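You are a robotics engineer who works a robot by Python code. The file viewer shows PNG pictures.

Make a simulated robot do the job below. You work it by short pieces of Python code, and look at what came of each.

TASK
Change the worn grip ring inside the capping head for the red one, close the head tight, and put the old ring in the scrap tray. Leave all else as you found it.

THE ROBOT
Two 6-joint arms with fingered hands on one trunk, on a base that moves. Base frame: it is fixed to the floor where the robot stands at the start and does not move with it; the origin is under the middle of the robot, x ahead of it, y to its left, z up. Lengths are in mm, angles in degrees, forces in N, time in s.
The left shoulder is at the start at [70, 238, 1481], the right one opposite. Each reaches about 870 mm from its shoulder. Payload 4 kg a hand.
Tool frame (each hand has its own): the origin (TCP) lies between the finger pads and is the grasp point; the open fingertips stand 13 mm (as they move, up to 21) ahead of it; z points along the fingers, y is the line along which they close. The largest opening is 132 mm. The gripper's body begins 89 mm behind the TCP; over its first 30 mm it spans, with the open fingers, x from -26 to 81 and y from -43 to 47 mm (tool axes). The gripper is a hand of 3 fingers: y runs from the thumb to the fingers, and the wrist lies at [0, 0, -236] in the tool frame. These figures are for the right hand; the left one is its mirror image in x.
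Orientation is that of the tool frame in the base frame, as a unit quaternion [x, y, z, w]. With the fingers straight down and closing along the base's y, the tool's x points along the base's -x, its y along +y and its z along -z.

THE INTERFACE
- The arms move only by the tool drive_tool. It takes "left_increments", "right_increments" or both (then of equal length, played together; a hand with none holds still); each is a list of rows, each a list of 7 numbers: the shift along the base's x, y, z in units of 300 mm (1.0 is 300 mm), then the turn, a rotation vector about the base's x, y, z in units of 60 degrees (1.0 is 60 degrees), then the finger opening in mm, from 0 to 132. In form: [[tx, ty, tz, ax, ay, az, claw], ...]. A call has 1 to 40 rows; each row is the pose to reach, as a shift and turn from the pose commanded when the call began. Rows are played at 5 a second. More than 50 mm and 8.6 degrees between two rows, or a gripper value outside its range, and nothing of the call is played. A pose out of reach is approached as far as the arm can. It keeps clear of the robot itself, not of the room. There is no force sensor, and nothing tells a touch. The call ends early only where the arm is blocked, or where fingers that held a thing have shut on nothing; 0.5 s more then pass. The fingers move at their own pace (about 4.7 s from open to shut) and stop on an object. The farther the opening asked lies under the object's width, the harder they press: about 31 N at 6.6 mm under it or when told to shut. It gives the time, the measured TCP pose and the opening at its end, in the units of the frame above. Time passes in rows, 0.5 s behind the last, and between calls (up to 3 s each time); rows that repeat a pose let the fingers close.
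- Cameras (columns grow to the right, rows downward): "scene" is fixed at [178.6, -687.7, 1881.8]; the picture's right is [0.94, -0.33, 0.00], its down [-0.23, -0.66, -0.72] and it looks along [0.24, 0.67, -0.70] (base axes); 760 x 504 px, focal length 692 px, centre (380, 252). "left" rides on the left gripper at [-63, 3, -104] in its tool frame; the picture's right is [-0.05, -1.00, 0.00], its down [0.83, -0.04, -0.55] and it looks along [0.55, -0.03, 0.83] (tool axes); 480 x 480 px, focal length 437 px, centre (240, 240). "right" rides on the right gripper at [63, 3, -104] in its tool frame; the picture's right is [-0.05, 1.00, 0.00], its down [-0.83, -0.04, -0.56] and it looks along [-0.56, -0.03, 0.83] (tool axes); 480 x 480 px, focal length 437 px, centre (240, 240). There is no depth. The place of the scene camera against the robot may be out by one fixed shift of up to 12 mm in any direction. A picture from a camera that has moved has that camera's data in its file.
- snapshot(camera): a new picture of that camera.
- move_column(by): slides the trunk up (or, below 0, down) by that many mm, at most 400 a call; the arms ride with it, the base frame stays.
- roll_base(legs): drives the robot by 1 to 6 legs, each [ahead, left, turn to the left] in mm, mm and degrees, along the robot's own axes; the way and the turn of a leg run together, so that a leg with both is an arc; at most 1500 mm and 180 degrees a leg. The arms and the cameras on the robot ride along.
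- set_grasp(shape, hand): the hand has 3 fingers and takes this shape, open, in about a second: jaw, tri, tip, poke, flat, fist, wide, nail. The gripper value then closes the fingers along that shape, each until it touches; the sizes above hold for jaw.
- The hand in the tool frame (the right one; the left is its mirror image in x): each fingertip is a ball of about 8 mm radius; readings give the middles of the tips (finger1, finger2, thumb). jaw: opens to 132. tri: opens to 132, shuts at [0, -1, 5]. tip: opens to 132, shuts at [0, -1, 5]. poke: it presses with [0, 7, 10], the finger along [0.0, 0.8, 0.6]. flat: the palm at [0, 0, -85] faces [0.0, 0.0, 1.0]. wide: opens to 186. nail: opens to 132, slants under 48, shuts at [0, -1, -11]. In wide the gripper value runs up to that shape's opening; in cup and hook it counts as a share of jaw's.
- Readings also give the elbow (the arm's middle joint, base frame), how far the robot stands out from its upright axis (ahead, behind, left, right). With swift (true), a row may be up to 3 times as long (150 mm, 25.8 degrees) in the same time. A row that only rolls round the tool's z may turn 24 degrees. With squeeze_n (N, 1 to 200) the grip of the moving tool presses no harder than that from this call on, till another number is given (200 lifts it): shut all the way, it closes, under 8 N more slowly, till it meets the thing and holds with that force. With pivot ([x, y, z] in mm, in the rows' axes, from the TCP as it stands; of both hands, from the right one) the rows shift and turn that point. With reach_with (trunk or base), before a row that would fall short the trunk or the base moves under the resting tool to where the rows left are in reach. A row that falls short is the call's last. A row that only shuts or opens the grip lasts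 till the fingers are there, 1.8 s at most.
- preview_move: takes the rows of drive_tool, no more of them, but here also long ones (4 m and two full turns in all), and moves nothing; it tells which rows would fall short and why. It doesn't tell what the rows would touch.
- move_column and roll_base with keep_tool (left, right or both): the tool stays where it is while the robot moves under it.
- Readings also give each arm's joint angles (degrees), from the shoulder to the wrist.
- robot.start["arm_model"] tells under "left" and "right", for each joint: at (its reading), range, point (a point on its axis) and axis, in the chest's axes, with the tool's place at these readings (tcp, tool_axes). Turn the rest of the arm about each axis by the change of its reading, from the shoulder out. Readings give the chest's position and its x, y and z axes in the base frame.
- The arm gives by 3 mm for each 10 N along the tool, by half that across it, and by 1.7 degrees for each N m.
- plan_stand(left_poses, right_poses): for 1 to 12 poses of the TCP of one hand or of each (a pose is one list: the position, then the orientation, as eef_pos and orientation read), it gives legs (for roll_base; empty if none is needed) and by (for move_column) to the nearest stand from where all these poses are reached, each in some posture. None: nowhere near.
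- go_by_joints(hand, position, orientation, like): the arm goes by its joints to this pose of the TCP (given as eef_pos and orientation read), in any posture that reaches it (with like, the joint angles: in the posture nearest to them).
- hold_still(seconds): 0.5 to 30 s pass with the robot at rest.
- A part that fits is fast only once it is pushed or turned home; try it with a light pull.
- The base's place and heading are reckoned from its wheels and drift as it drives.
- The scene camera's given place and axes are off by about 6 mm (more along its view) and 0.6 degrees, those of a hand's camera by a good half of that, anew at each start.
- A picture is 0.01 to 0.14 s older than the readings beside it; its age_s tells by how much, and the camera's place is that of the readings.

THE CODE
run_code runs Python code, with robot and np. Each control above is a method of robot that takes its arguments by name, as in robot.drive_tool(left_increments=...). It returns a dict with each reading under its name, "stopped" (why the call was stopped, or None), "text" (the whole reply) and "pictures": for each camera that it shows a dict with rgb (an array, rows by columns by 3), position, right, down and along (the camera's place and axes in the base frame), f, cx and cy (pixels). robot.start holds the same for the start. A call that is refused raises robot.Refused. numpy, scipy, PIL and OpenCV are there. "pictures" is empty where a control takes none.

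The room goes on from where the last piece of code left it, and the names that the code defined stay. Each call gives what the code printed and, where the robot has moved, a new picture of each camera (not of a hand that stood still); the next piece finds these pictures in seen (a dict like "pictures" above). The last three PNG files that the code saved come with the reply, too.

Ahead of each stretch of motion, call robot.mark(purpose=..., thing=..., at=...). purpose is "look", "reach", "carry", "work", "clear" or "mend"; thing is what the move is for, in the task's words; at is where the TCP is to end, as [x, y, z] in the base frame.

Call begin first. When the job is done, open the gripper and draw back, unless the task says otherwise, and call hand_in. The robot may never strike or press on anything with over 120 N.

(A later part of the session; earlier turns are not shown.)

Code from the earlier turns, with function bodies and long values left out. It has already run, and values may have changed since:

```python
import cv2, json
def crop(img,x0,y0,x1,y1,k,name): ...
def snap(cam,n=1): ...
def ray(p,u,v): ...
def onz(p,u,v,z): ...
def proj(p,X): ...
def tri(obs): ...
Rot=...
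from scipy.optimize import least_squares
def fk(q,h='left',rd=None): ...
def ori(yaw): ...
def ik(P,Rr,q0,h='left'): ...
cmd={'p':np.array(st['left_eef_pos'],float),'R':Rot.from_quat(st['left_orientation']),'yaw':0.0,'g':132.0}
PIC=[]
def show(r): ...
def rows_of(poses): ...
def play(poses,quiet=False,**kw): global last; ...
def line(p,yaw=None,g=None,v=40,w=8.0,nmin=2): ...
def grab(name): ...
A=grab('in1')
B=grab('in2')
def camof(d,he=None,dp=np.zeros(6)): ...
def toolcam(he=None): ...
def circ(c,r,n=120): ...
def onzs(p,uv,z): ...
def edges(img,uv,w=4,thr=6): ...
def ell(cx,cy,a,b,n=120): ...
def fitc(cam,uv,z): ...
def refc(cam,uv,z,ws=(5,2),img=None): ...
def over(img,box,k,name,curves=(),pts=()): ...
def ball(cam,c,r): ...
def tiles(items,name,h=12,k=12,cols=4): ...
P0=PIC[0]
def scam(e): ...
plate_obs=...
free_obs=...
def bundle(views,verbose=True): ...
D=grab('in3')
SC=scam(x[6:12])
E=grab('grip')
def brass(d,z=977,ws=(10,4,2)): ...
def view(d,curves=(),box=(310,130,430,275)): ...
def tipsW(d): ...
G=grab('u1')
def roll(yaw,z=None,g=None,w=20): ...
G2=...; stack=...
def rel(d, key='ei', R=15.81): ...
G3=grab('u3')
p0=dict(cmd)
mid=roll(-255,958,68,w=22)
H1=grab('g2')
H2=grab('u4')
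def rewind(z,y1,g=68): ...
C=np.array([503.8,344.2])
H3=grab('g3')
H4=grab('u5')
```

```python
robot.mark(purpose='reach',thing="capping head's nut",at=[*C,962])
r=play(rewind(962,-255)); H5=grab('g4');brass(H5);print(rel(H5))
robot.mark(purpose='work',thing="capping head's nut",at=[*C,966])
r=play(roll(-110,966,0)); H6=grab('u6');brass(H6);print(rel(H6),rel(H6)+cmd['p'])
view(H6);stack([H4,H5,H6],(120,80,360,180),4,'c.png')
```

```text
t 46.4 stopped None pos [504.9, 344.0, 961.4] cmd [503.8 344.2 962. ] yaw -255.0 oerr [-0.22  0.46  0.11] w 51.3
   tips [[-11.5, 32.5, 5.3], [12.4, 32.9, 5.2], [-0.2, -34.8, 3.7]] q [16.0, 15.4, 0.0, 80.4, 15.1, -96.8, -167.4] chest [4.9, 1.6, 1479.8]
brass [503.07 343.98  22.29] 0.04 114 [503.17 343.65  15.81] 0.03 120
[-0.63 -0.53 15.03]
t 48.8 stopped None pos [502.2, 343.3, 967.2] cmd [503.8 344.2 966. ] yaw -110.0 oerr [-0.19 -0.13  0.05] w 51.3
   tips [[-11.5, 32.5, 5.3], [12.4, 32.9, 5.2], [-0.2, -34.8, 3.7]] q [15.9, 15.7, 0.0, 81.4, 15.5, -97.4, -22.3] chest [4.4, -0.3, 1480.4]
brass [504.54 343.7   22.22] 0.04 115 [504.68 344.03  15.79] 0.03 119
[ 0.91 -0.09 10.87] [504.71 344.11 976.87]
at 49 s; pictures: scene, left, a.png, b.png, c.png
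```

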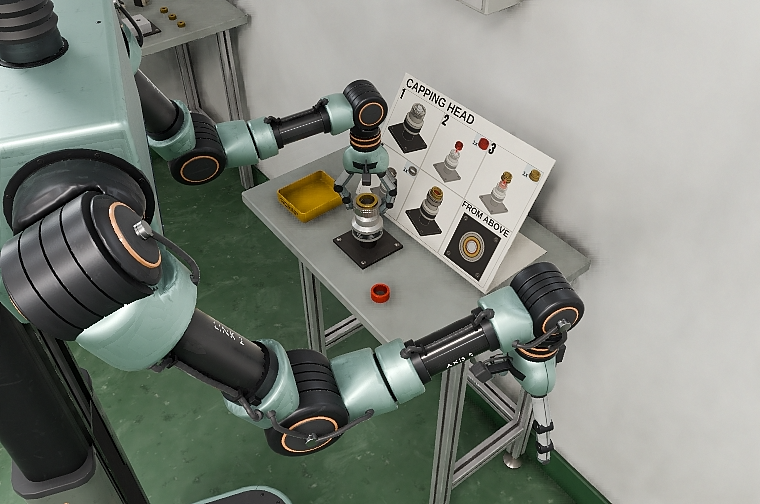

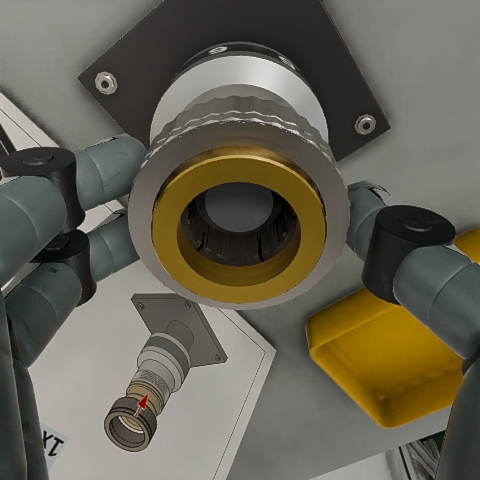

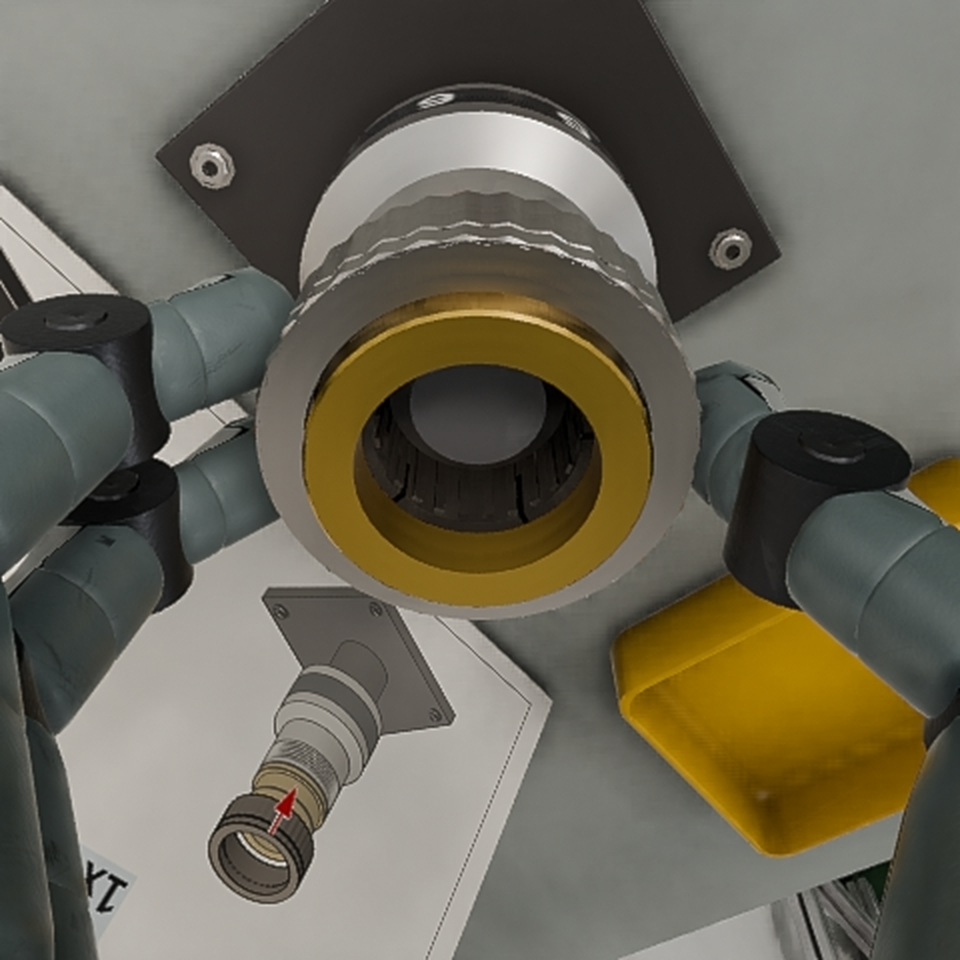

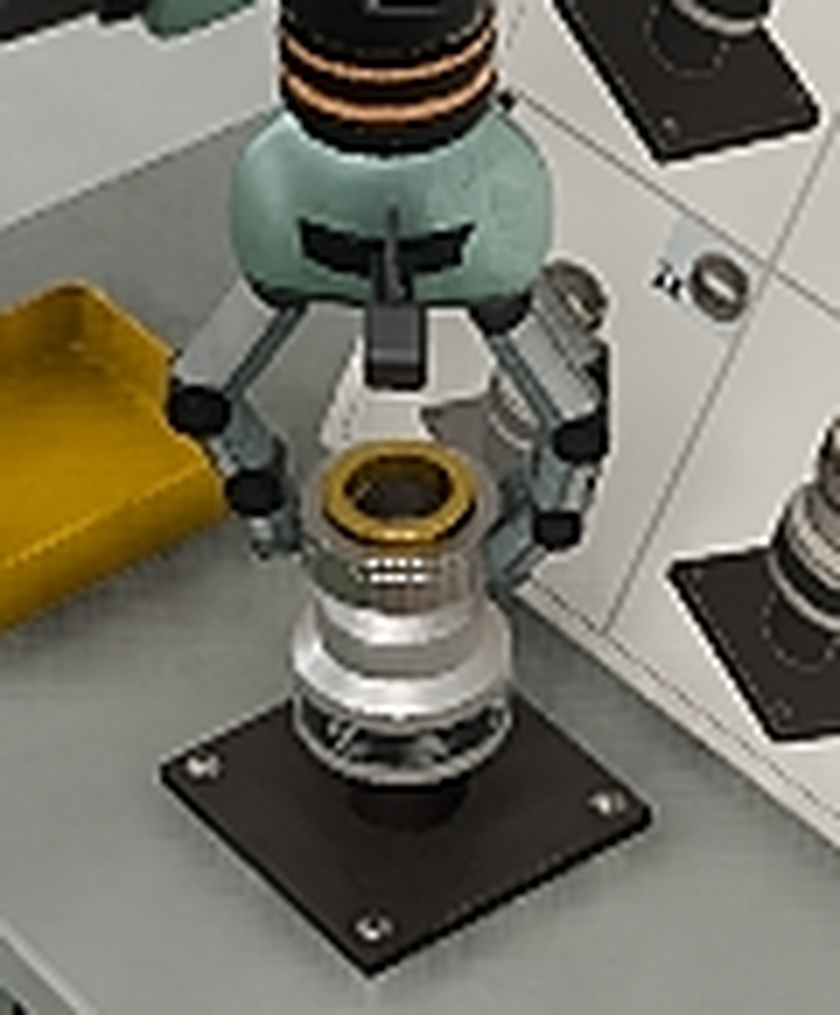

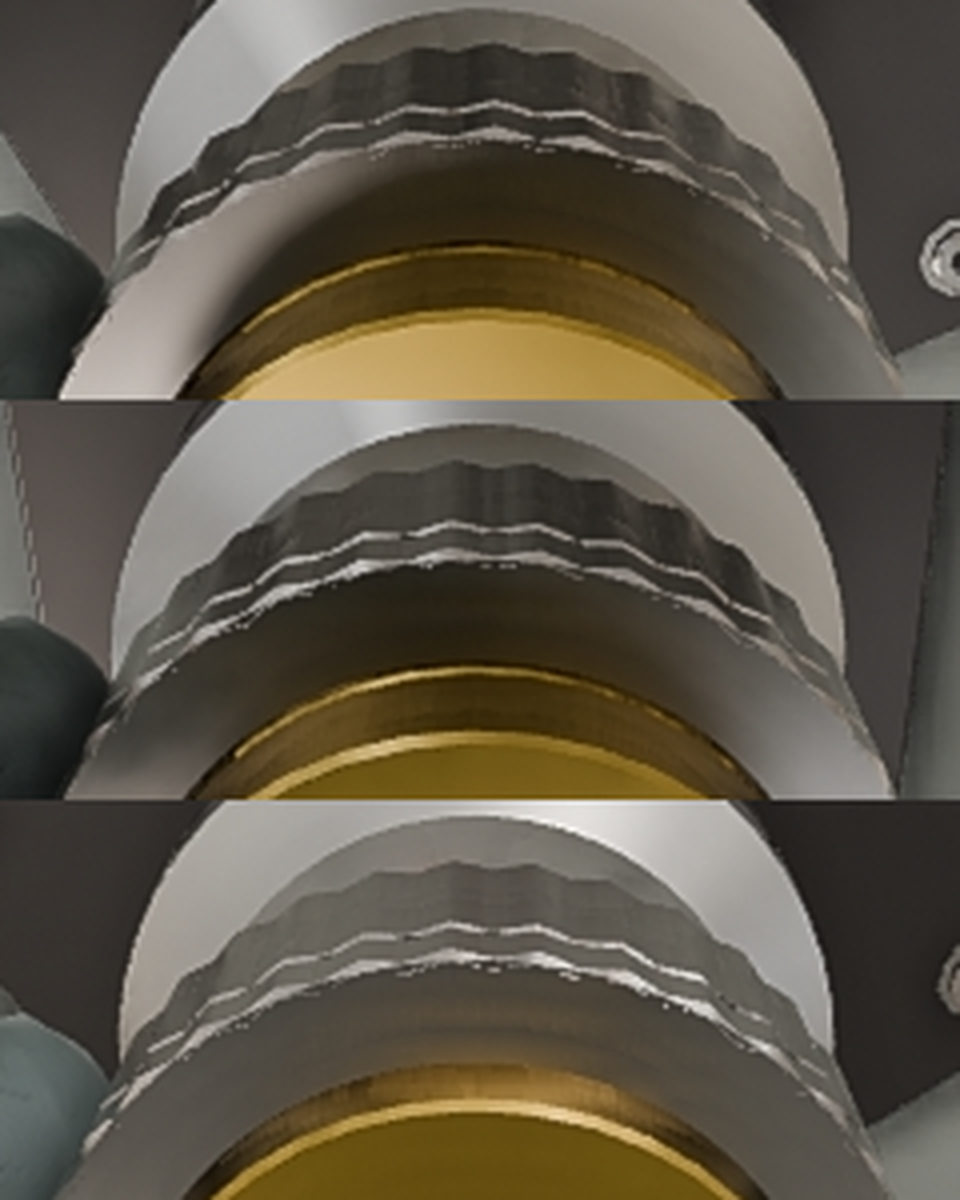

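```python
tiles([(H6['L']['rgb'],78,78.5),(H6['L']['rgb'],390,128.5),(H2['L']['rgb'],75.5,46),(H2['L']['rgb'],384,153),(G['L']['rgb'],401,29.5),(G2['L']['rgb'],72.5,51.5),(G2['L']['rgb'],384.5,158),(H6['L']['rgb'],276,350.5)],'a.png')
def redmask(img):
    im=img.astype(float);return (im[...,0]>1.8*im[...,1])&(im[...,0]>100)
for d,o in [(B,(107.3,267,19.3,16)),(D,(132.3,338,22,15.3)),(E,(129.5,336,22,15.3)),(G2,(234.5,351,21,14.7)),(H2,(234,346.5,21,14.7))]:
    x_,m,d['ro']=refc(camof(d),ell(o[0],o[1],o[2]*1.38,o[3]*1.38),870,ws=(3,2));print(d['name'],x_,m,len(d['ro']))
for z in (865,870,875): print(z,[fitc(camof(d),d['ro'],z)[0] for d in (B,D,G2,H2)], onz(SC,260+721/6,160+782/6,z))
over(B['L']['rgb'],(70,220,150,300),10,'b.png',[B['ro']])
for n,(d,u,v) in dict(tabR=(B,62,410),tabR2=(H2,270,479),tabR3=(B,340,427),cardR=(B,310,388),cardL=(H6,276,350.5)).items(): print(n,onz(camof(d),u,v,852))
for n,(d,u,v) in dict(t1=(H6,309,352),t2=(H6,385,428),t3=(A,425,5),t4=(A,388,204),t5=(P0,165,78),t6=(P0,327,25)).items(): print(n,onz(camof(d),u,v,878))
```

```text
in2 [481.5  196.16  18.3 ] 0.0921329511409219 103
in3 [482.81 195.95  18.25] 0.10768942751245092 111
grip [481.91 195.5   18.35] 0.10191005182722535 110
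u2 [481.69 194.82  18.33] 0.10002057451221802 108
u4 [481.17 194.68  18.53] 0.08979158801805909 109
865 [array([481.34, 191.93,  18.66]), array([482.76, 190.46,  18.73]), array([480.93, 189.35,  18.8 ]), array([480.4 , 189.33,  18.99])] [481.8  196.99 865.  ]
870 [array([481.47, 196.17,  18.28]), array([482.81, 195.95,  18.24]), array([481.7 , 194.82,  18.32]), array([481.16, 194.67,  18.52])] [480.32 192.59 870.  ]
875 [array([481.61, 200.4 ,  17.89]), array([482.85, 201.44,  17.76]), array([482.46, 200.29,  17.85]), array([481.91, 200.01,  18.04])] [478.84 188.19 875.  ]
tabR [487.91   0.05 852.  ]
tabR2 [488.44  -1.75 852.  ]
tabR3 [739.69  86.79 852.  ]
cardR [683.63 125.65 852.  ]
cardL [531.91 522.12 852.  ]
t1 [506.87 501.42 878.  ]
t2 [470.42 597.23 878.  ]
t3 [388.59 449.04 878.  ]
t4 [507.17 502.45 878.  ]
t5 [351.05 553.13 878.  ]
t6 [385.59 457.74 878.  ]
at 49 s; pictures: a.png, b.png
```

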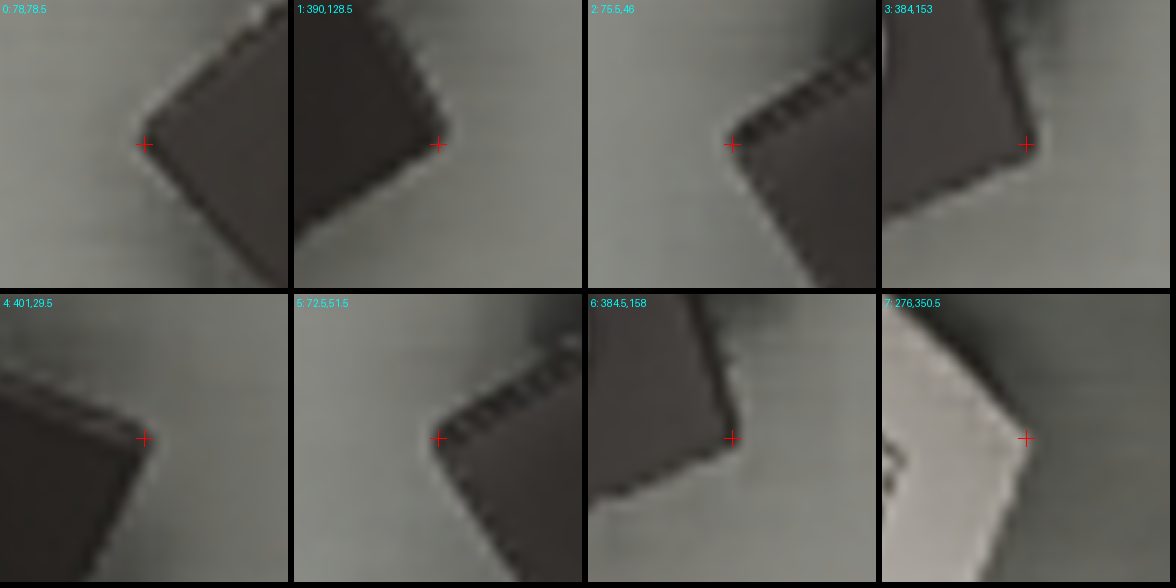

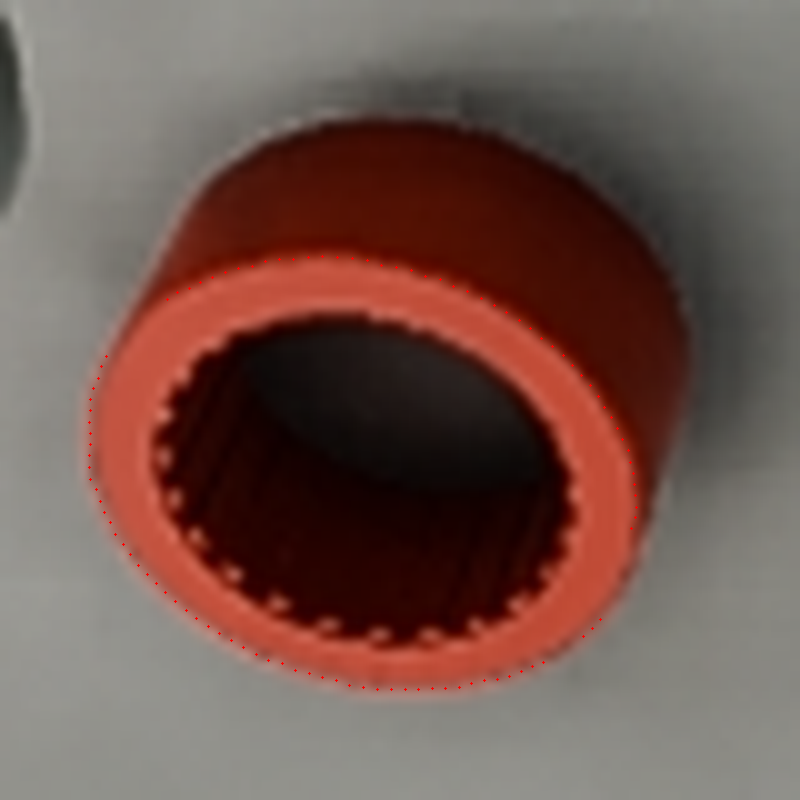

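```python
plate_obs+=[('u6',(1,1),77.6,78.0),('u6',(-1,1),390.8,128.0),('u1',(-1,1),401.8,29.6),('u2',(-1,-1),72.0,52),('u2',(1,-1),385.2,158.7)]
free_obs[2].append(('u6',276.3,350.3))
x=bundle([P0,A,B,D,E,G,G2,H1,H3,H5,H6])
HE2=x[:6]
for d,uv in [(B,[(109,231.8),(120,233.8),(97,236)])]:
    cm=camof(d,HE2);cc=fitc(cm,d['ro'],871)[0];print(cc)
    for z in (848,850,852,854): print(z,np.linalg.norm(onzs(cm,uv,z)[:,:2]-cc[:2],axis=1))
cm=camof(H6)
over(H6['L']['rgb'],(100,60,380,330),4,'a.png',[proj(cm,circ([504.7,344.1,z],r_,200)) for z,r_ in [(972.3,28.7),(954,29.3),(972.3,23)]])
```

```text
cost 52876.855498727164
he [49.97 -1.73 15.74 -0.62 -1.86  1.36] [0.24 0.19 1.87 0.1  0.14 0.21]
se [ 10.81 115.93 -87.41   2.11  -0.2   12.53]
head [ 505.9   340.44 1029.3     7.42    5.68   27.97  -10.07  954.68] [0.17 0.18 1.89 0.08 0.05 0.14 0.25 1.95]
[[  1.65  -0.96  -1.12  -0.04  -0.05  -0.02]
 [  1.79 -13.52 -17.6    1.53   1.3   -4.59]
 [-10.1   13.12  -5.16   2.09   3.1   -4.51]
 [  1.6    1.42  11.12  -0.18   0.05   0.01]
 [  1.27   1.68  10.41  -0.19   0.04   0.  ]
 [ -4.28  -1.08   9.91   2.38   0.35  -0.45]
 [  1.47 -19.96 -13.43   0.18   1.42   5.  ]
 [  1.86   1.98   8.79  -0.18   0.06   0.01]
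 [  1.92   2.01   7.86  -0.17   0.06   0.01]
 [  1.89   2.56   6.59  -0.19   0.06   0.01]
 [  0.91  12.47 -17.15   1.68  -0.73   4.39]]
[[ 531.12  357.91  998.69]
 [ 613.86  151.02  886.62]
 [ 519.5   428.4   965.63]
 [ 322.24  546.18 1034.47]]
[493.18 159.37  17.51]
848 [13.   12.27 14.41]
850 [14.2  13.77 14.74]
852 [15.46 15.26 15.23]
854 [16.76 16.76 15.86]
at 49 s; pictures: a.png
```

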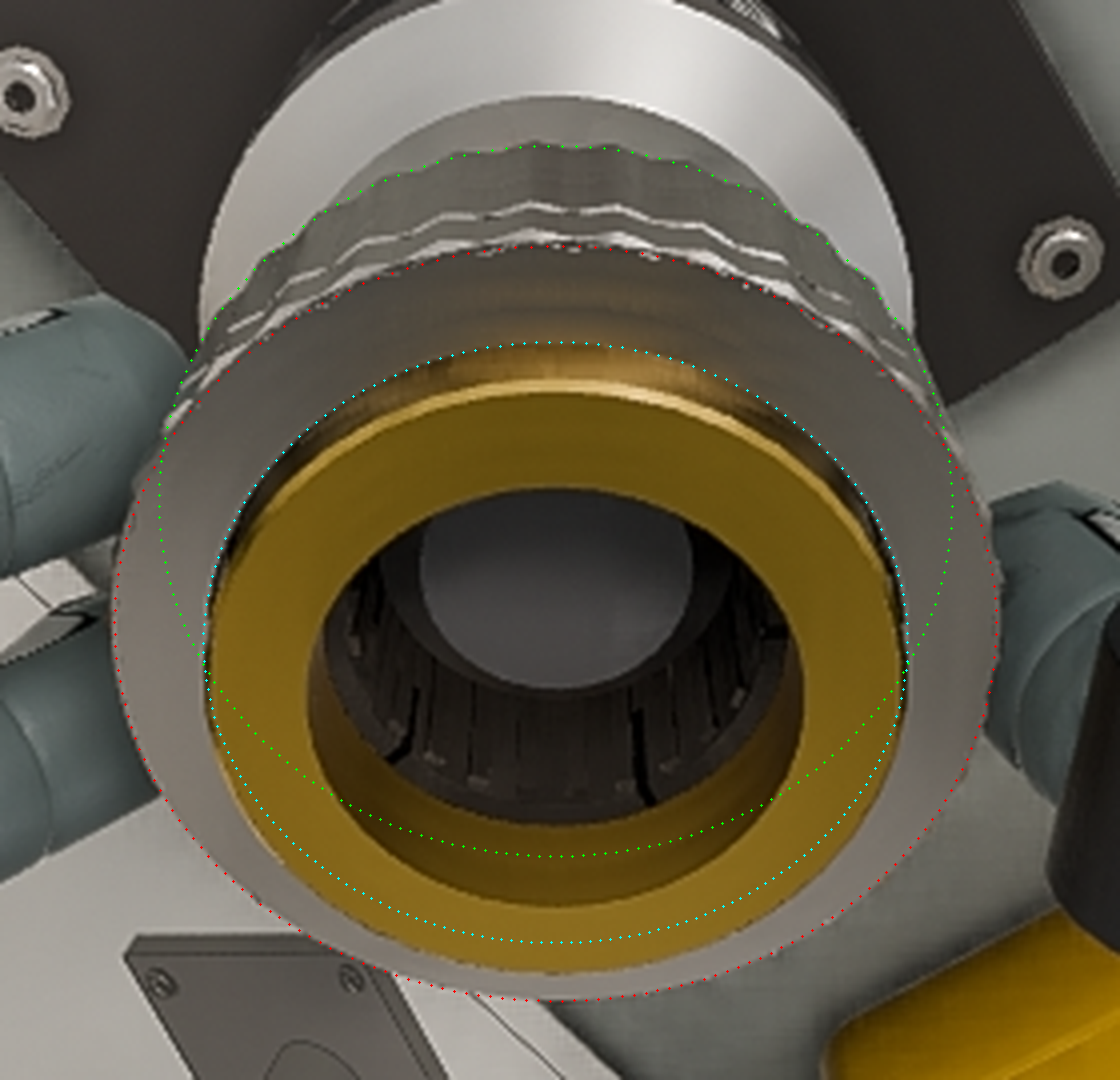

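```python
plate_obs=plate_obs[:8]+[('u6',(1,-1),77.6,78.0),('u6',(-1,1),390.8,128.0),('u1',(-1,1),401.8,29.6),('u2',(-1,1),72.0,52),('u2',(1,-1),385.2,158.7)]
x=bundle([P0,A,B,D,E,G,G2,H1,H3,H5,H6])
HE2=x[:6]
for d,uv in [(B,[(109,231.8),(120,233.8),(97,236)])]:
    cm=camof(d,HE2);cc=fitc(cm,d['ro'],871)[0];print(cc)
    for z in (848,850,852,854): print(z,np.linalg.norm(onzs(cm,uv,z)[:,:2]-cc[:2],axis=1))
over(B['L']['rgb'],(70,220,150,300),10,'b.png',[proj(cm,circ([*cc[:2],z],cc[2])) for z in (871,852)])
cm=camof(A,HE2,x[26:32]);Rz=Rot.from_euler('z',x[18],degrees=True)
over(A['L']['rgb'],(200,10,290,60),12,'a.png',[proj(cm,Rz.apply([[-x[17],y,0] for y in np.linspace(-54,54,50)])+[x[12],x[13],x[19]-dz]) for dz in (0,6,12)])
```

```text
cost 49.93583774763214
he [ 2.39 -0.27 -0.14  0.29 -0.03  0.22] [0.41 0.32 1.97 0.1  0.14 0.2 ]
se [ 0.95 -9.61 -1.59  0.43 -0.63 -0.31]
head [504.16 344.37 977.18  22.23  15.77  53.93  18.94 858.6 ] [0.17 0.17 2.04 0.12 0.08 0.24 0.25 2.28]
[[ 0.11 -0.07 -0.07 -0.01 -0.02 -0.  ]
 [ 0.3  -0.23  0.33  0.02  0.01  0.01]
 [-0.12 -0.22 -0.23 -0.03 -0.01 -0.02]
 [-1.3   0.08  0.07 -0.01 -0.02 -0.  ]
 [-0.14  0.42 -0.13 -0.01 -0.   -0.  ]
 [-0.51  0.62  0.03  0.02  0.02 -0.01]
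 [ 0.51  0.58 -0.74 -0.02  0.08 -0.03]
 [ 0.38 -0.72  0.09  0.02  0.01 -0.  ]
 [ 0.29 -0.76  0.53  0.01  0.01 -0.  ]
 [ 0.31  0.33 -0.12 -0.01  0.    0.  ]
 [ 0.15  0.    0.25 -0.07  0.04  0.04]]
[[585.85 386.89 858.82]
 [682.25 127.35 853.68]
 [530.19 516.93 856.42]
 [276.81 610.48 851.92]]
[481.83 197.29  18.2 ]
848 [14.56 14.05 15.31]
850 [15.76 15.49 15.76]
852 [17.   16.92 16.34]
854 [18.27 18.36 17.03]
at 49 s; pictures: b.png, a.png
```

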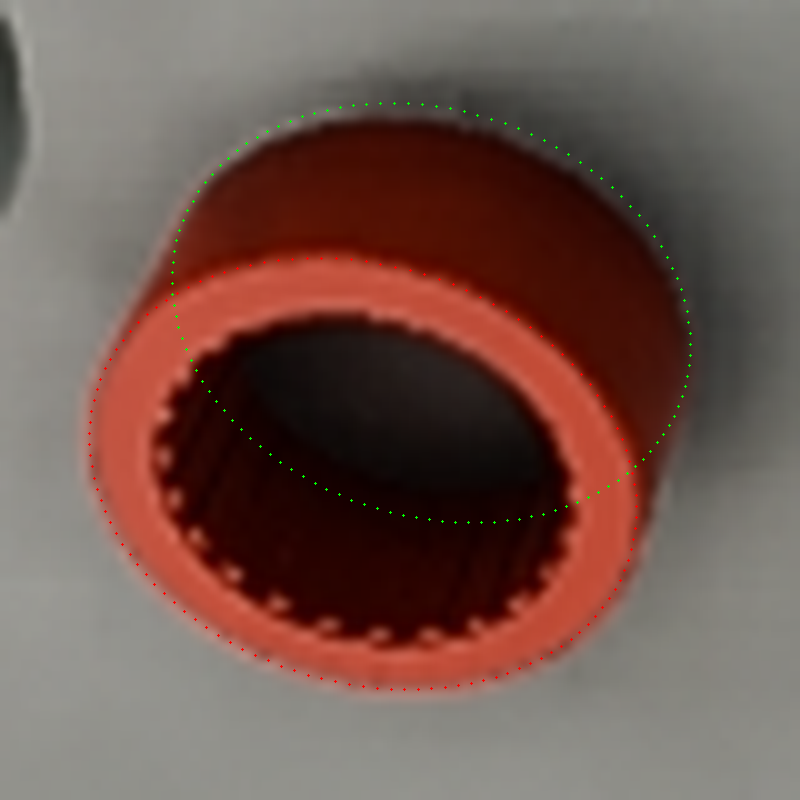

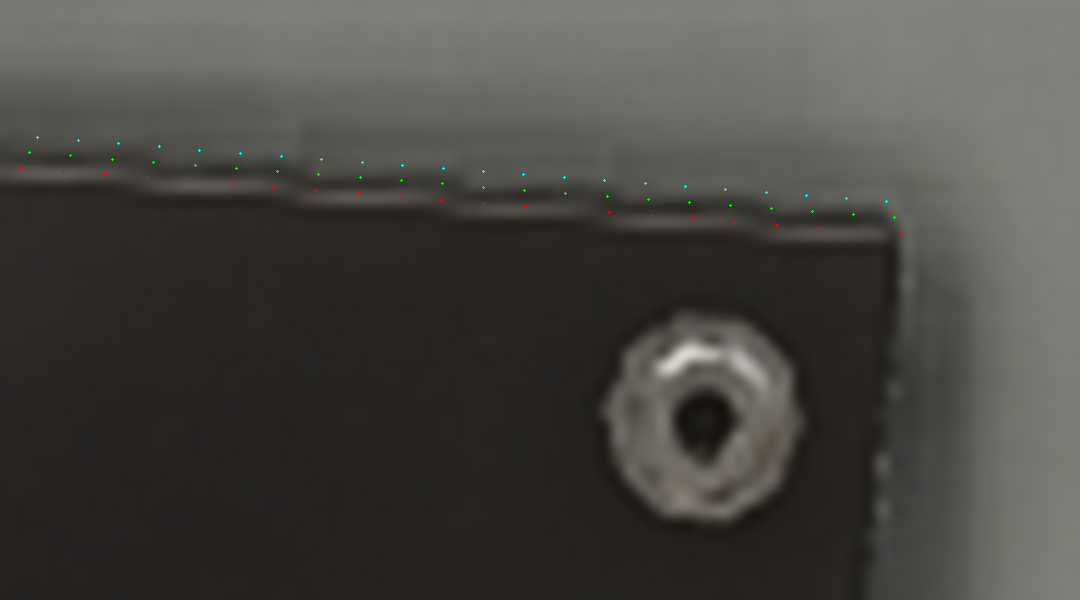

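```python
HE=x[:6].copy();SC=scam(x[6:12])
def arch(p1,yaw1,g,zup,zdn,ztop,v0=8,v1=3,vmax=42,acc=9,g2=None,slow_up=0,slow_dn=0):
    """straight up to zup, rounded arch over ztop, straight down from zdn"""
    p0=cmd['p'];p1=np.array(p1,float);y0=cmd['yaw']
    a=np.array([*p0[:2],zup]);b=np.array([*p1[:2],zdn]);L=np.linalg.norm((b-a)[:2]);e=np.r_[(b-a)[:2]/L,0]
    k=min(L/2,55);t=np.linspace(0,1,200)[:,None]
    bez=lambda P,Q,R_:(1-t)**2*P+2*t*(1-t)*Q+t**2*R_
    at=np.array([*a[:2],ztop]);bt=np.array([*b[:2],ztop])
    P=np.concatenate([p0+(a-p0)*t,bez(a,at,at+k*e),at+k*e+(bt-k*e-at-k*e)*t,bez(bt-k*e,bt,b),b+(p1-b)*t])
    s_=np.r_[0,np.cumsum(np.linalg.norm(np.diff(P,axis=0),axis=1)+1e-9)]
    u=np.clip((s_-s_[199])/(s_[800]-s_[199]),0,1);Y=y0+(yaw1-y0)*u
    v=np.full(len(s_),float(vmax));dy=abs(yaw1-y0)/(s_[800]-s_[199])
    if dy>0: v[199:801]=np.minimum(v[199:801],8.2/dy)
    v[s_<=slow_up]=v0;v[s_>=s_[-1]-slow_dn]=v1;v[0]=min(v0,3);v[-1]=min(v1,2)
    for i in range(1,len(v)): v[i]=min(v[i],np.sqrt(v[i-1]**2+2*acc*(s_[i]-s_[i-1])))
    for i in range(len(v)-2,-1,-1): v[i]=min(v[i],np.sqrt(v[i+1]**2+2*.7*acc*(s_[i+1]-s_[i])))
    T=np.r_[0,np.cumsum(np.diff(s_)/((v[1:]+v[:-1])/2))];n=int(np.ceil(T[-1]));ts=np.linspace(0,T[-1],n+1)[1:]
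    return [(np.array([np.interp(q,T,P[:,j]) for j in range(3)]),float(np.interp(q,T,Y)),g if (g2 is None or q<T[199]) else g2) for q in ts]
NUT=np.array([549.,245.]);YW=-71
ps=arch([*NUT,868],YW,0,998,950,1022,v0=7,slow_up=26)
for p in ps: print(p)
print(robot.preview_move(left_increments=rows_of(ps))['text'])
robot.mark(purpose='carry',thing="capping head's nut",at=[*NUT,868])
r=play(ps); N1=grab('nutdown');view(N1,box=(330,170,460,320))
```

```text
(array([503.8 , 344.2 , 972.04]), -110.0, 0)
(array([503.8 , 344.2 , 978.96]), -110.0, 0)
(array([503.8 , 344.2 , 985.89]), -110.0, 0)
(array([503.8 , 344.2 , 992.89]), -110.0, 0)
(array([ 504.4 ,  342.87, 1005.2 ]), -108.28827251120612, 0)
(array([ 511.26,  327.83, 1017.65]), -103.35927488678225, 0)
(array([ 523.59,  300.77, 1021.9 ]), -96.39329842587918, 0)
(array([ 537.72,  269.76, 1015.8 ]), -88.28394881462415, 0)
(array([546.63, 250.19, 989.06]), -80.1704160858617, 0)
(array([548.97, 245.06, 954.99]), -72.15417447369259, 0)
(array([549.  , 245.  , 925.26]), -71.0, 0)
(array([549.  , 245.  , 901.69]), -71.0, 0)
(array([549.  , 245.  , 884.29]), -71.0, 0)
(array([549.  , 245.  , 873.06]), -71.0, 0)
(array([549., 245., 868.]), -71.0, 0)
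every row is in reach
left fingertips at the last pose, as now bent (base frame): [[582.0, 244.0, 864.0], [575.0, 267.0, 864.0], [514.0, 234.0, 865.0]]
t 52.2 stopped None pos [547.4, 245.2, 869.6] cmd [549. 245. 868.] yaw -71.0 oerr [-0.23 -0.12 -0.2 ] w 51.3
   tips [[-11.5, 32.5, 5.3], [12.4, 32.9, 5.2], [-0.2, -34.8, 3.7]] q [27.7, 0.8, 0.0, 48.8, 1.0, -76.3, 18.0] chest [4.8, 0.2, 1481.7]
at 52 s; pictures: scene, left, a.png, b.png
```

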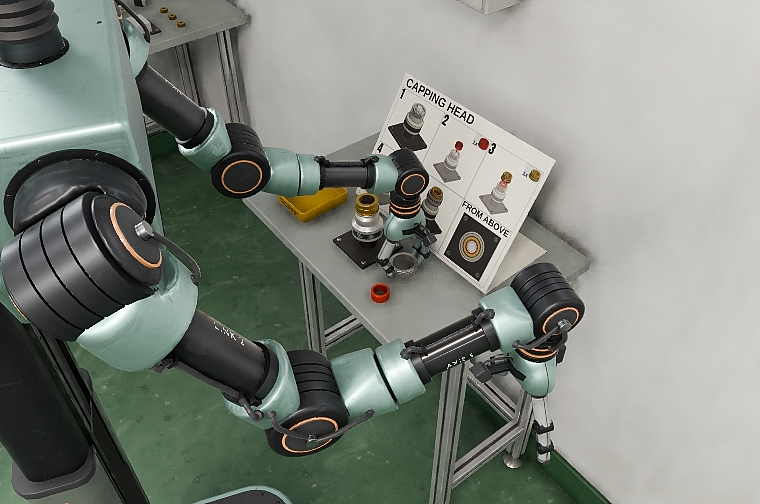

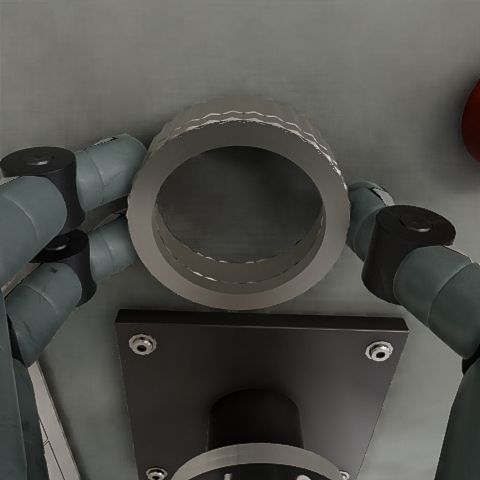

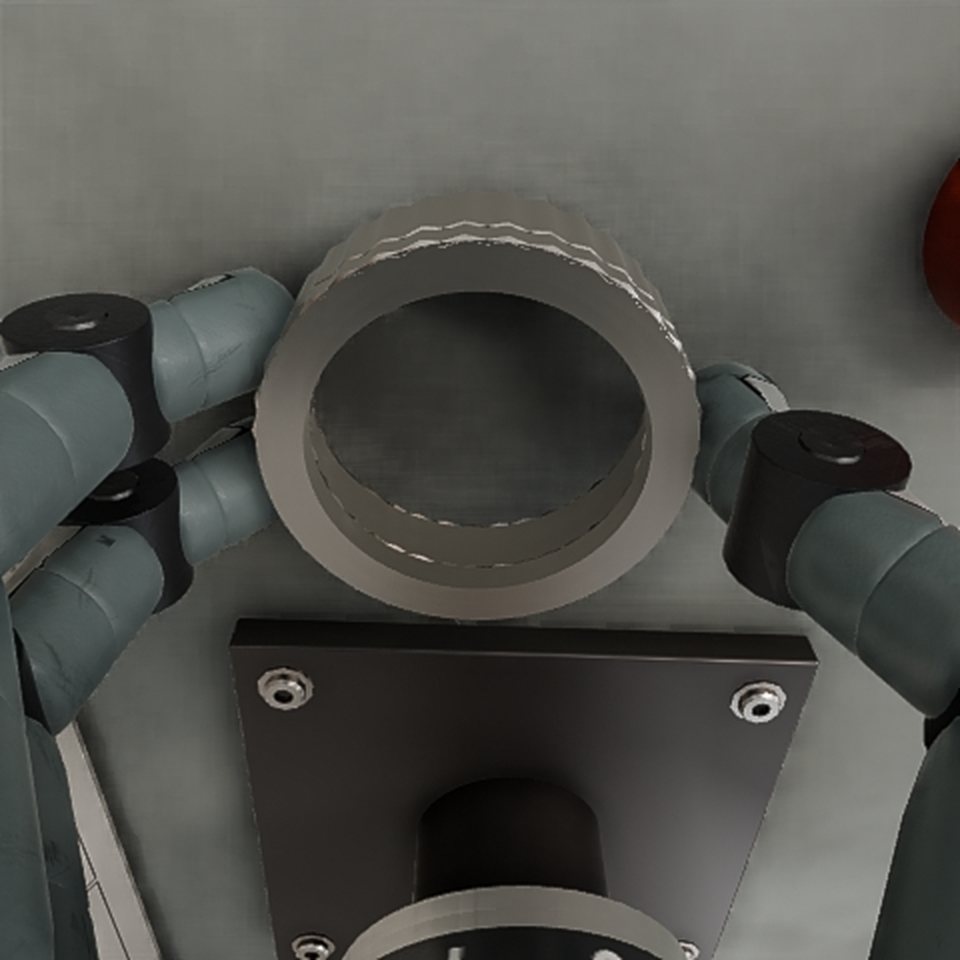

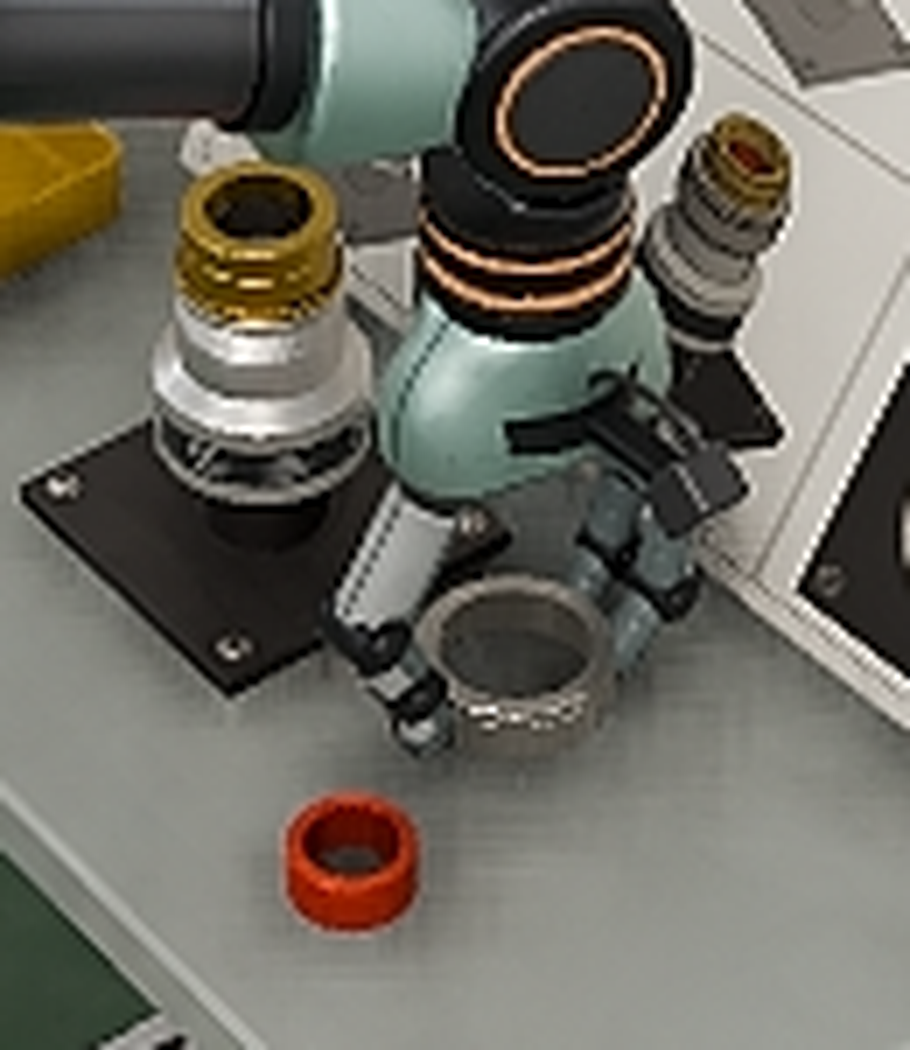

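```python
cm=camof(N1)
for z in (850,852,854,856,858,860):
    t_=onzs(cm,[(115,323),(409.5,331)],z);b_=onzs(cm,[(119,309.5),(404,317.5)],z)
    print(z,np.linalg.norm(t_[0]-t_[1]).round(1),t_.mean(0),np.linalg.norm(b_[0]-b_[1]).round(1),b_.mean(0))
print(Rz.apply([0,-x[17],0])+[x[12],x[13],0])
over(N1['S']['rgb'],(345,185,390,250),16,'a.png',[proj(SC,circ([*x[12:14],z],r_,50)) for z,r_ in [(977,22.3),(955,24.5)]])
crop(H6['L']['rgb'][::-1,::-1],290,20,390,160,8,'b.png')
crop(G['L']['rgb'][::-1,::-1],120,0,220,140,8,'c.png')
```

```text
850 113.5 [518.26 297.24 850.  ] 107.3 [521.33 290.92 850.  ]
852 111.7 [519.13 295.45 852.  ] 105.6 [522.16 289.25 852.  ]
854 109.8 [520.   293.67 854.  ] 103.8 [522.98 287.57 854.  ]
856 107.9 [520.88 291.89 856.  ] 102.0 [523.8  285.89 856.  ]
858 106.1 [521.75 290.11 858.  ] 100.3 [524.63 284.21 858.  ]
860 104.2 [522.63 288.32 860.  ] 98.5 [525.45 282.53 860.  ]
[521.66 293.36   0.  ]
at 52 s; pictures: a.png, b.png, c.png
```

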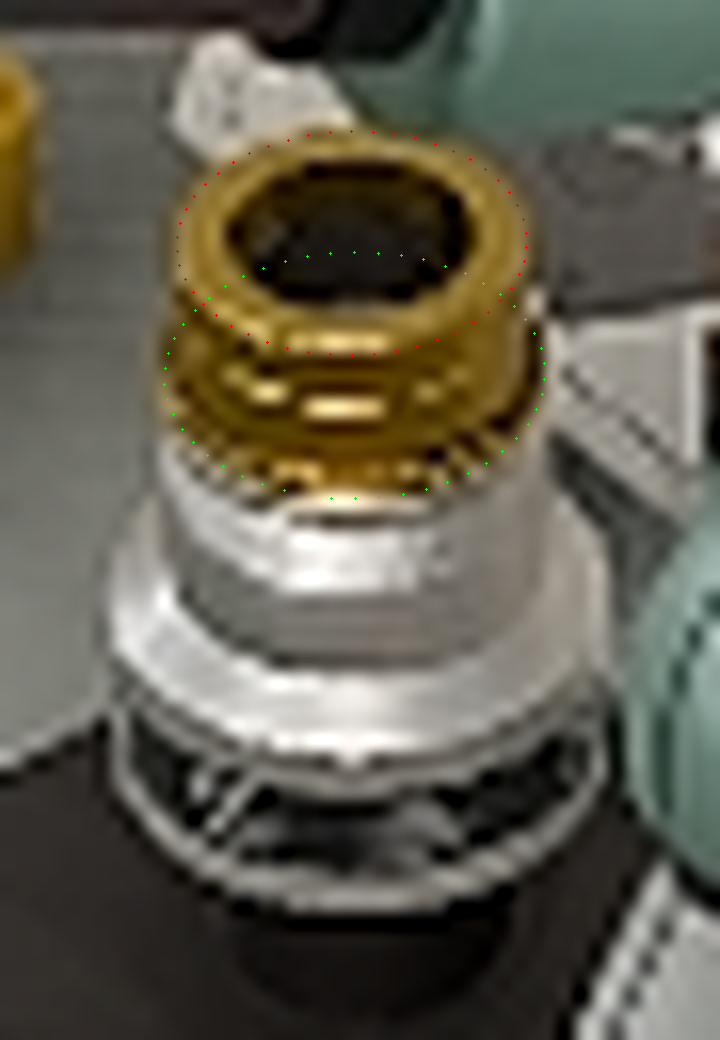

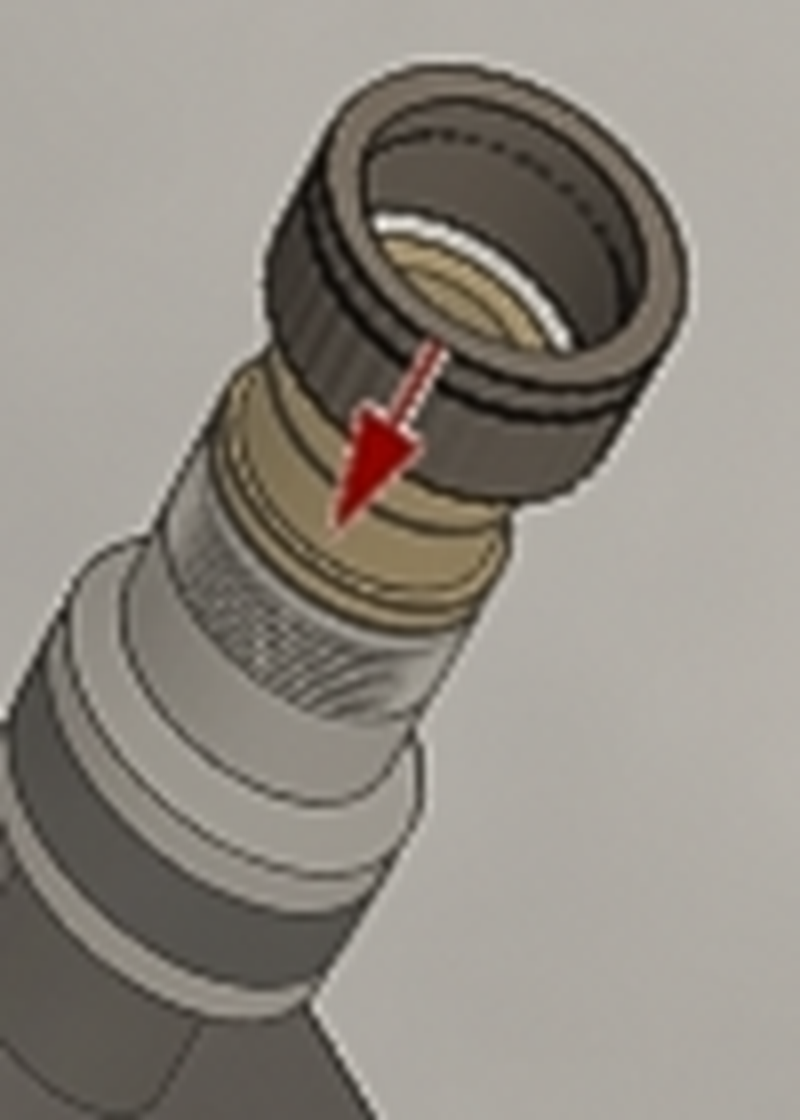

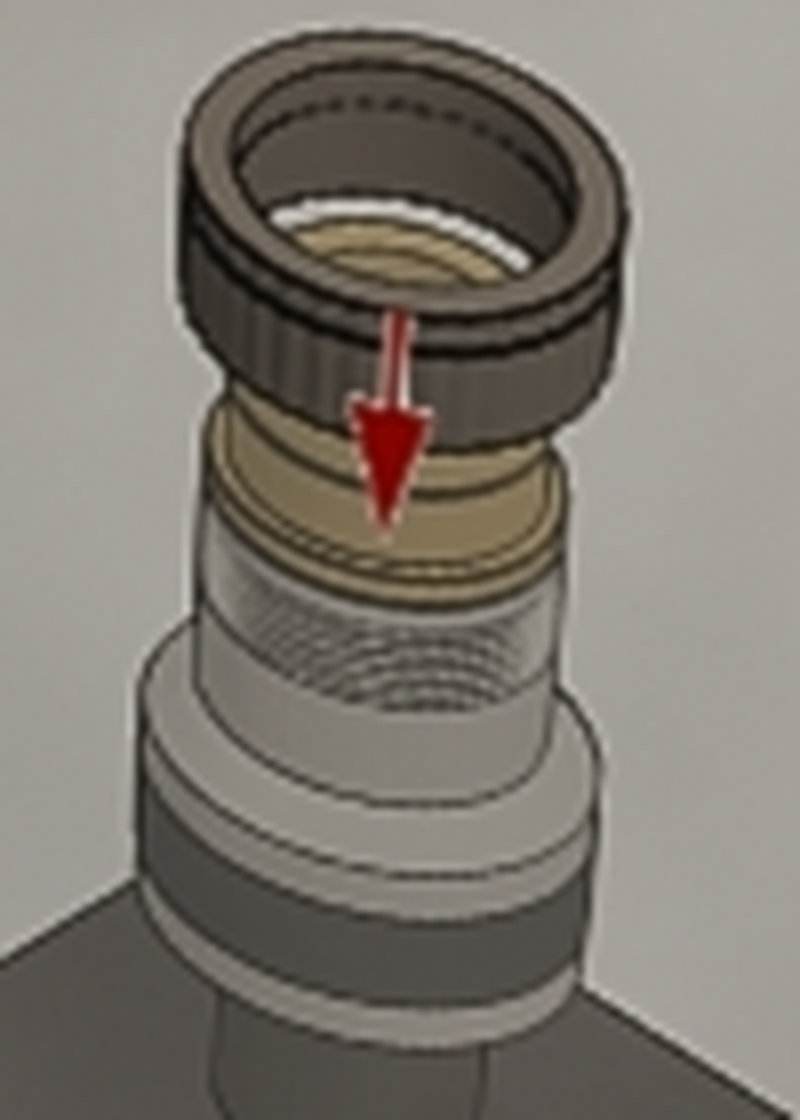

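```python
tiles([(N1['L']['rgb'],*p) for p in [(115,323),(409.5,331),(119,309.5),(404,317.5)]],'a.png')
plate_obs+=[('nutdown',(1,-1),115,323),('nutdown',(-1,-1),409.5,331)]
x=bundle([P0,A,B,D,E,G,G2,H1,H3,H5,H6,N1])
for d in PIC: print(d['name'],np.array(d['r']['left_eef_pos'])-d['cmd']['p'], d['L']['position']-camof(d,np.zeros(6))['position'])
```

```text
cost 62.94473317731447
he [ 2.08 -0.42  0.04  0.36 -0.18  0.51] [0.39 0.3  1.97 0.09 0.11 0.15]
se [ -2.55 -12.03   1.59   0.36  -0.53  -0.17]
head [504.08 344.2  976.04  22.4   15.9   54.46  18.67 855.86] [0.16 0.16 2.   0.11 0.07 0.14 0.19 2.07]
[[ 0.08 -0.05 -0.06 -0.01 -0.02 -0.  ]
 [ 0.21  0.06  0.67  0.02  0.03  0.03]
 [-0.05 -0.41 -0.12 -0.03 -0.   -0.01]
 [-1.31  0.1  -0.09 -0.01 -0.02 -0.  ]
 [-0.13  0.43 -0.28 -0.01 -0.   -0.  ]
 [-0.72  0.49 -0.19 -0.02 -0.01  0.01]
 [ 0.57  0.49 -0.94 -0.02  0.09 -0.01]
 [ 0.37 -0.74 -0.04  0.02  0.01 -0.  ]
 [ 0.29 -0.77  0.42  0.01  0.01 -0.  ]
 [ 0.32  0.31 -0.22 -0.01  0.    0.  ]
 [-0.05 -0.17  0.08 -0.09  0.03  0.06]
 [ 0.42  0.29  0.75  0.    0.09 -0.1 ]]
[[587.19 386.72 855.37]
 [681.94 125.27 851.85]
 [531.22 518.1  853.8 ]
 [276.91 611.78 849.23]]
start [0. 0. 0.] [ 3.1  3.3 -1.1]
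in1 [-2.5 -0.6  1.7] [-0.29  1.35  1.9 ]
in2 [-1.2  1.2  2.1] [1.07 2.59 1.6 ]
in3 [-2.5  1.1  1.1] [-0.8   1.87  1.4 ]
grip [-1.1 -0.6  0.2] [ 0.7   1.37 -0.3 ]
u1 [-2.1  0.7 -0.2] [-1.23  2.36  1.5 ]
u2 [-1.   0.6 -0.3] [1.41 3.2  0.4 ]
u3 [-1.1  0.7 -3.1] [ 0.21  3.3  -3.1 ]
g2 [-0.8 -0.7  0.7] [0.2  0.67 0.6 ]
u4 [-1.6 -0.8 -1.7] [ 0.11  1.7  -0.6 ]
g3 [-1.1 -0.7  1.2] [0.2  1.37 1.7 ]
u5 [-1.9 -0.4 -1.4] [ 0.31  0.5  -0.8 ]
g4 [ 1.1 -0.2 -0.6] [-0.5   2.87  1.1 ]
u6 [-1.6 -0.9  1.2] [-1.36  1.6   2.  ]
nutdown [-1.6  0.2  1.6] [0.26 1.43 2.2 ]
at 52 s; pictures: a.png
```

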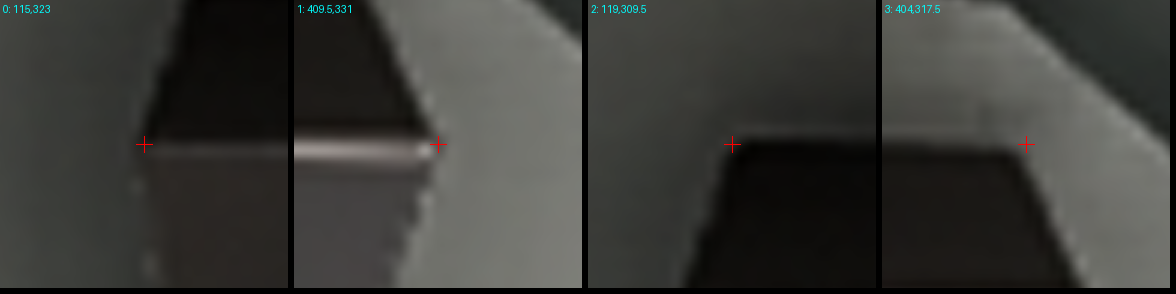

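```python
robot.mark(purpose='carry',thing="capping head's nut",at=[*NUT,861.5])
r=play([([*NUT,865],YW,0),([*NUT,863],YW,0),([*NUT,861.5],YW,0)]); N2=grab('nutdown2')
def track(d1,d2,pts,win=21):
    g1=cv2.cvtColor(d1['L']['rgb'],cv2.COLOR_RGB2GRAY);g2=cv2.cvtColor(d2['L']['rgb'],cv2.COLOR_RGB2GRAY)
    p,s_,e=cv2.calcOpticalFlowPyrLK(g1,g2,np.float32(pts)-.5,None,winSize=(win,win),maxLevel=3);return p+.5
def moved(d1,d2,pts,z):
    p2=track(d1,d2,pts);X=onzs(camof(d1),pts,z)
    r_=least_squares(lambda t:(proj(camof(d1),X-t)-p2).ravel(),np.zeros(3));return r_.x,np.abs(r_.fun).max()
pp=[(142,345),(379,351),(116,320),(408,328)]
print(moved(N1,N2,pp,855),track(N1,N2,[(235,115),(200,275)]))
view(N2,box=(330,170,460,320))
```

```text
t 53.3 stopped None pos [546.9, 245.8, 864.3] cmd [549.  245.  861.5] yaw -71.0 oerr [-0.04 -0.25  0.22] w 51.3
   tips [[-11.5, 32.5, 5.3], [12.4, 32.9, 5.2], [-0.2, -34.8, 3.7]] q [28.1, 0.8, 0.0, 47.0, 0.8, -74.7, 18.6] chest [4.0, -0.3, 1480.9]
(array([-1.19, -0.01, -5.58]), np.float64(1.3047302899776696)) [[235.33 114.66]
 [200.71 275.5 ]]
at 53 s; pictures: scene, left, a.png, b.png
```

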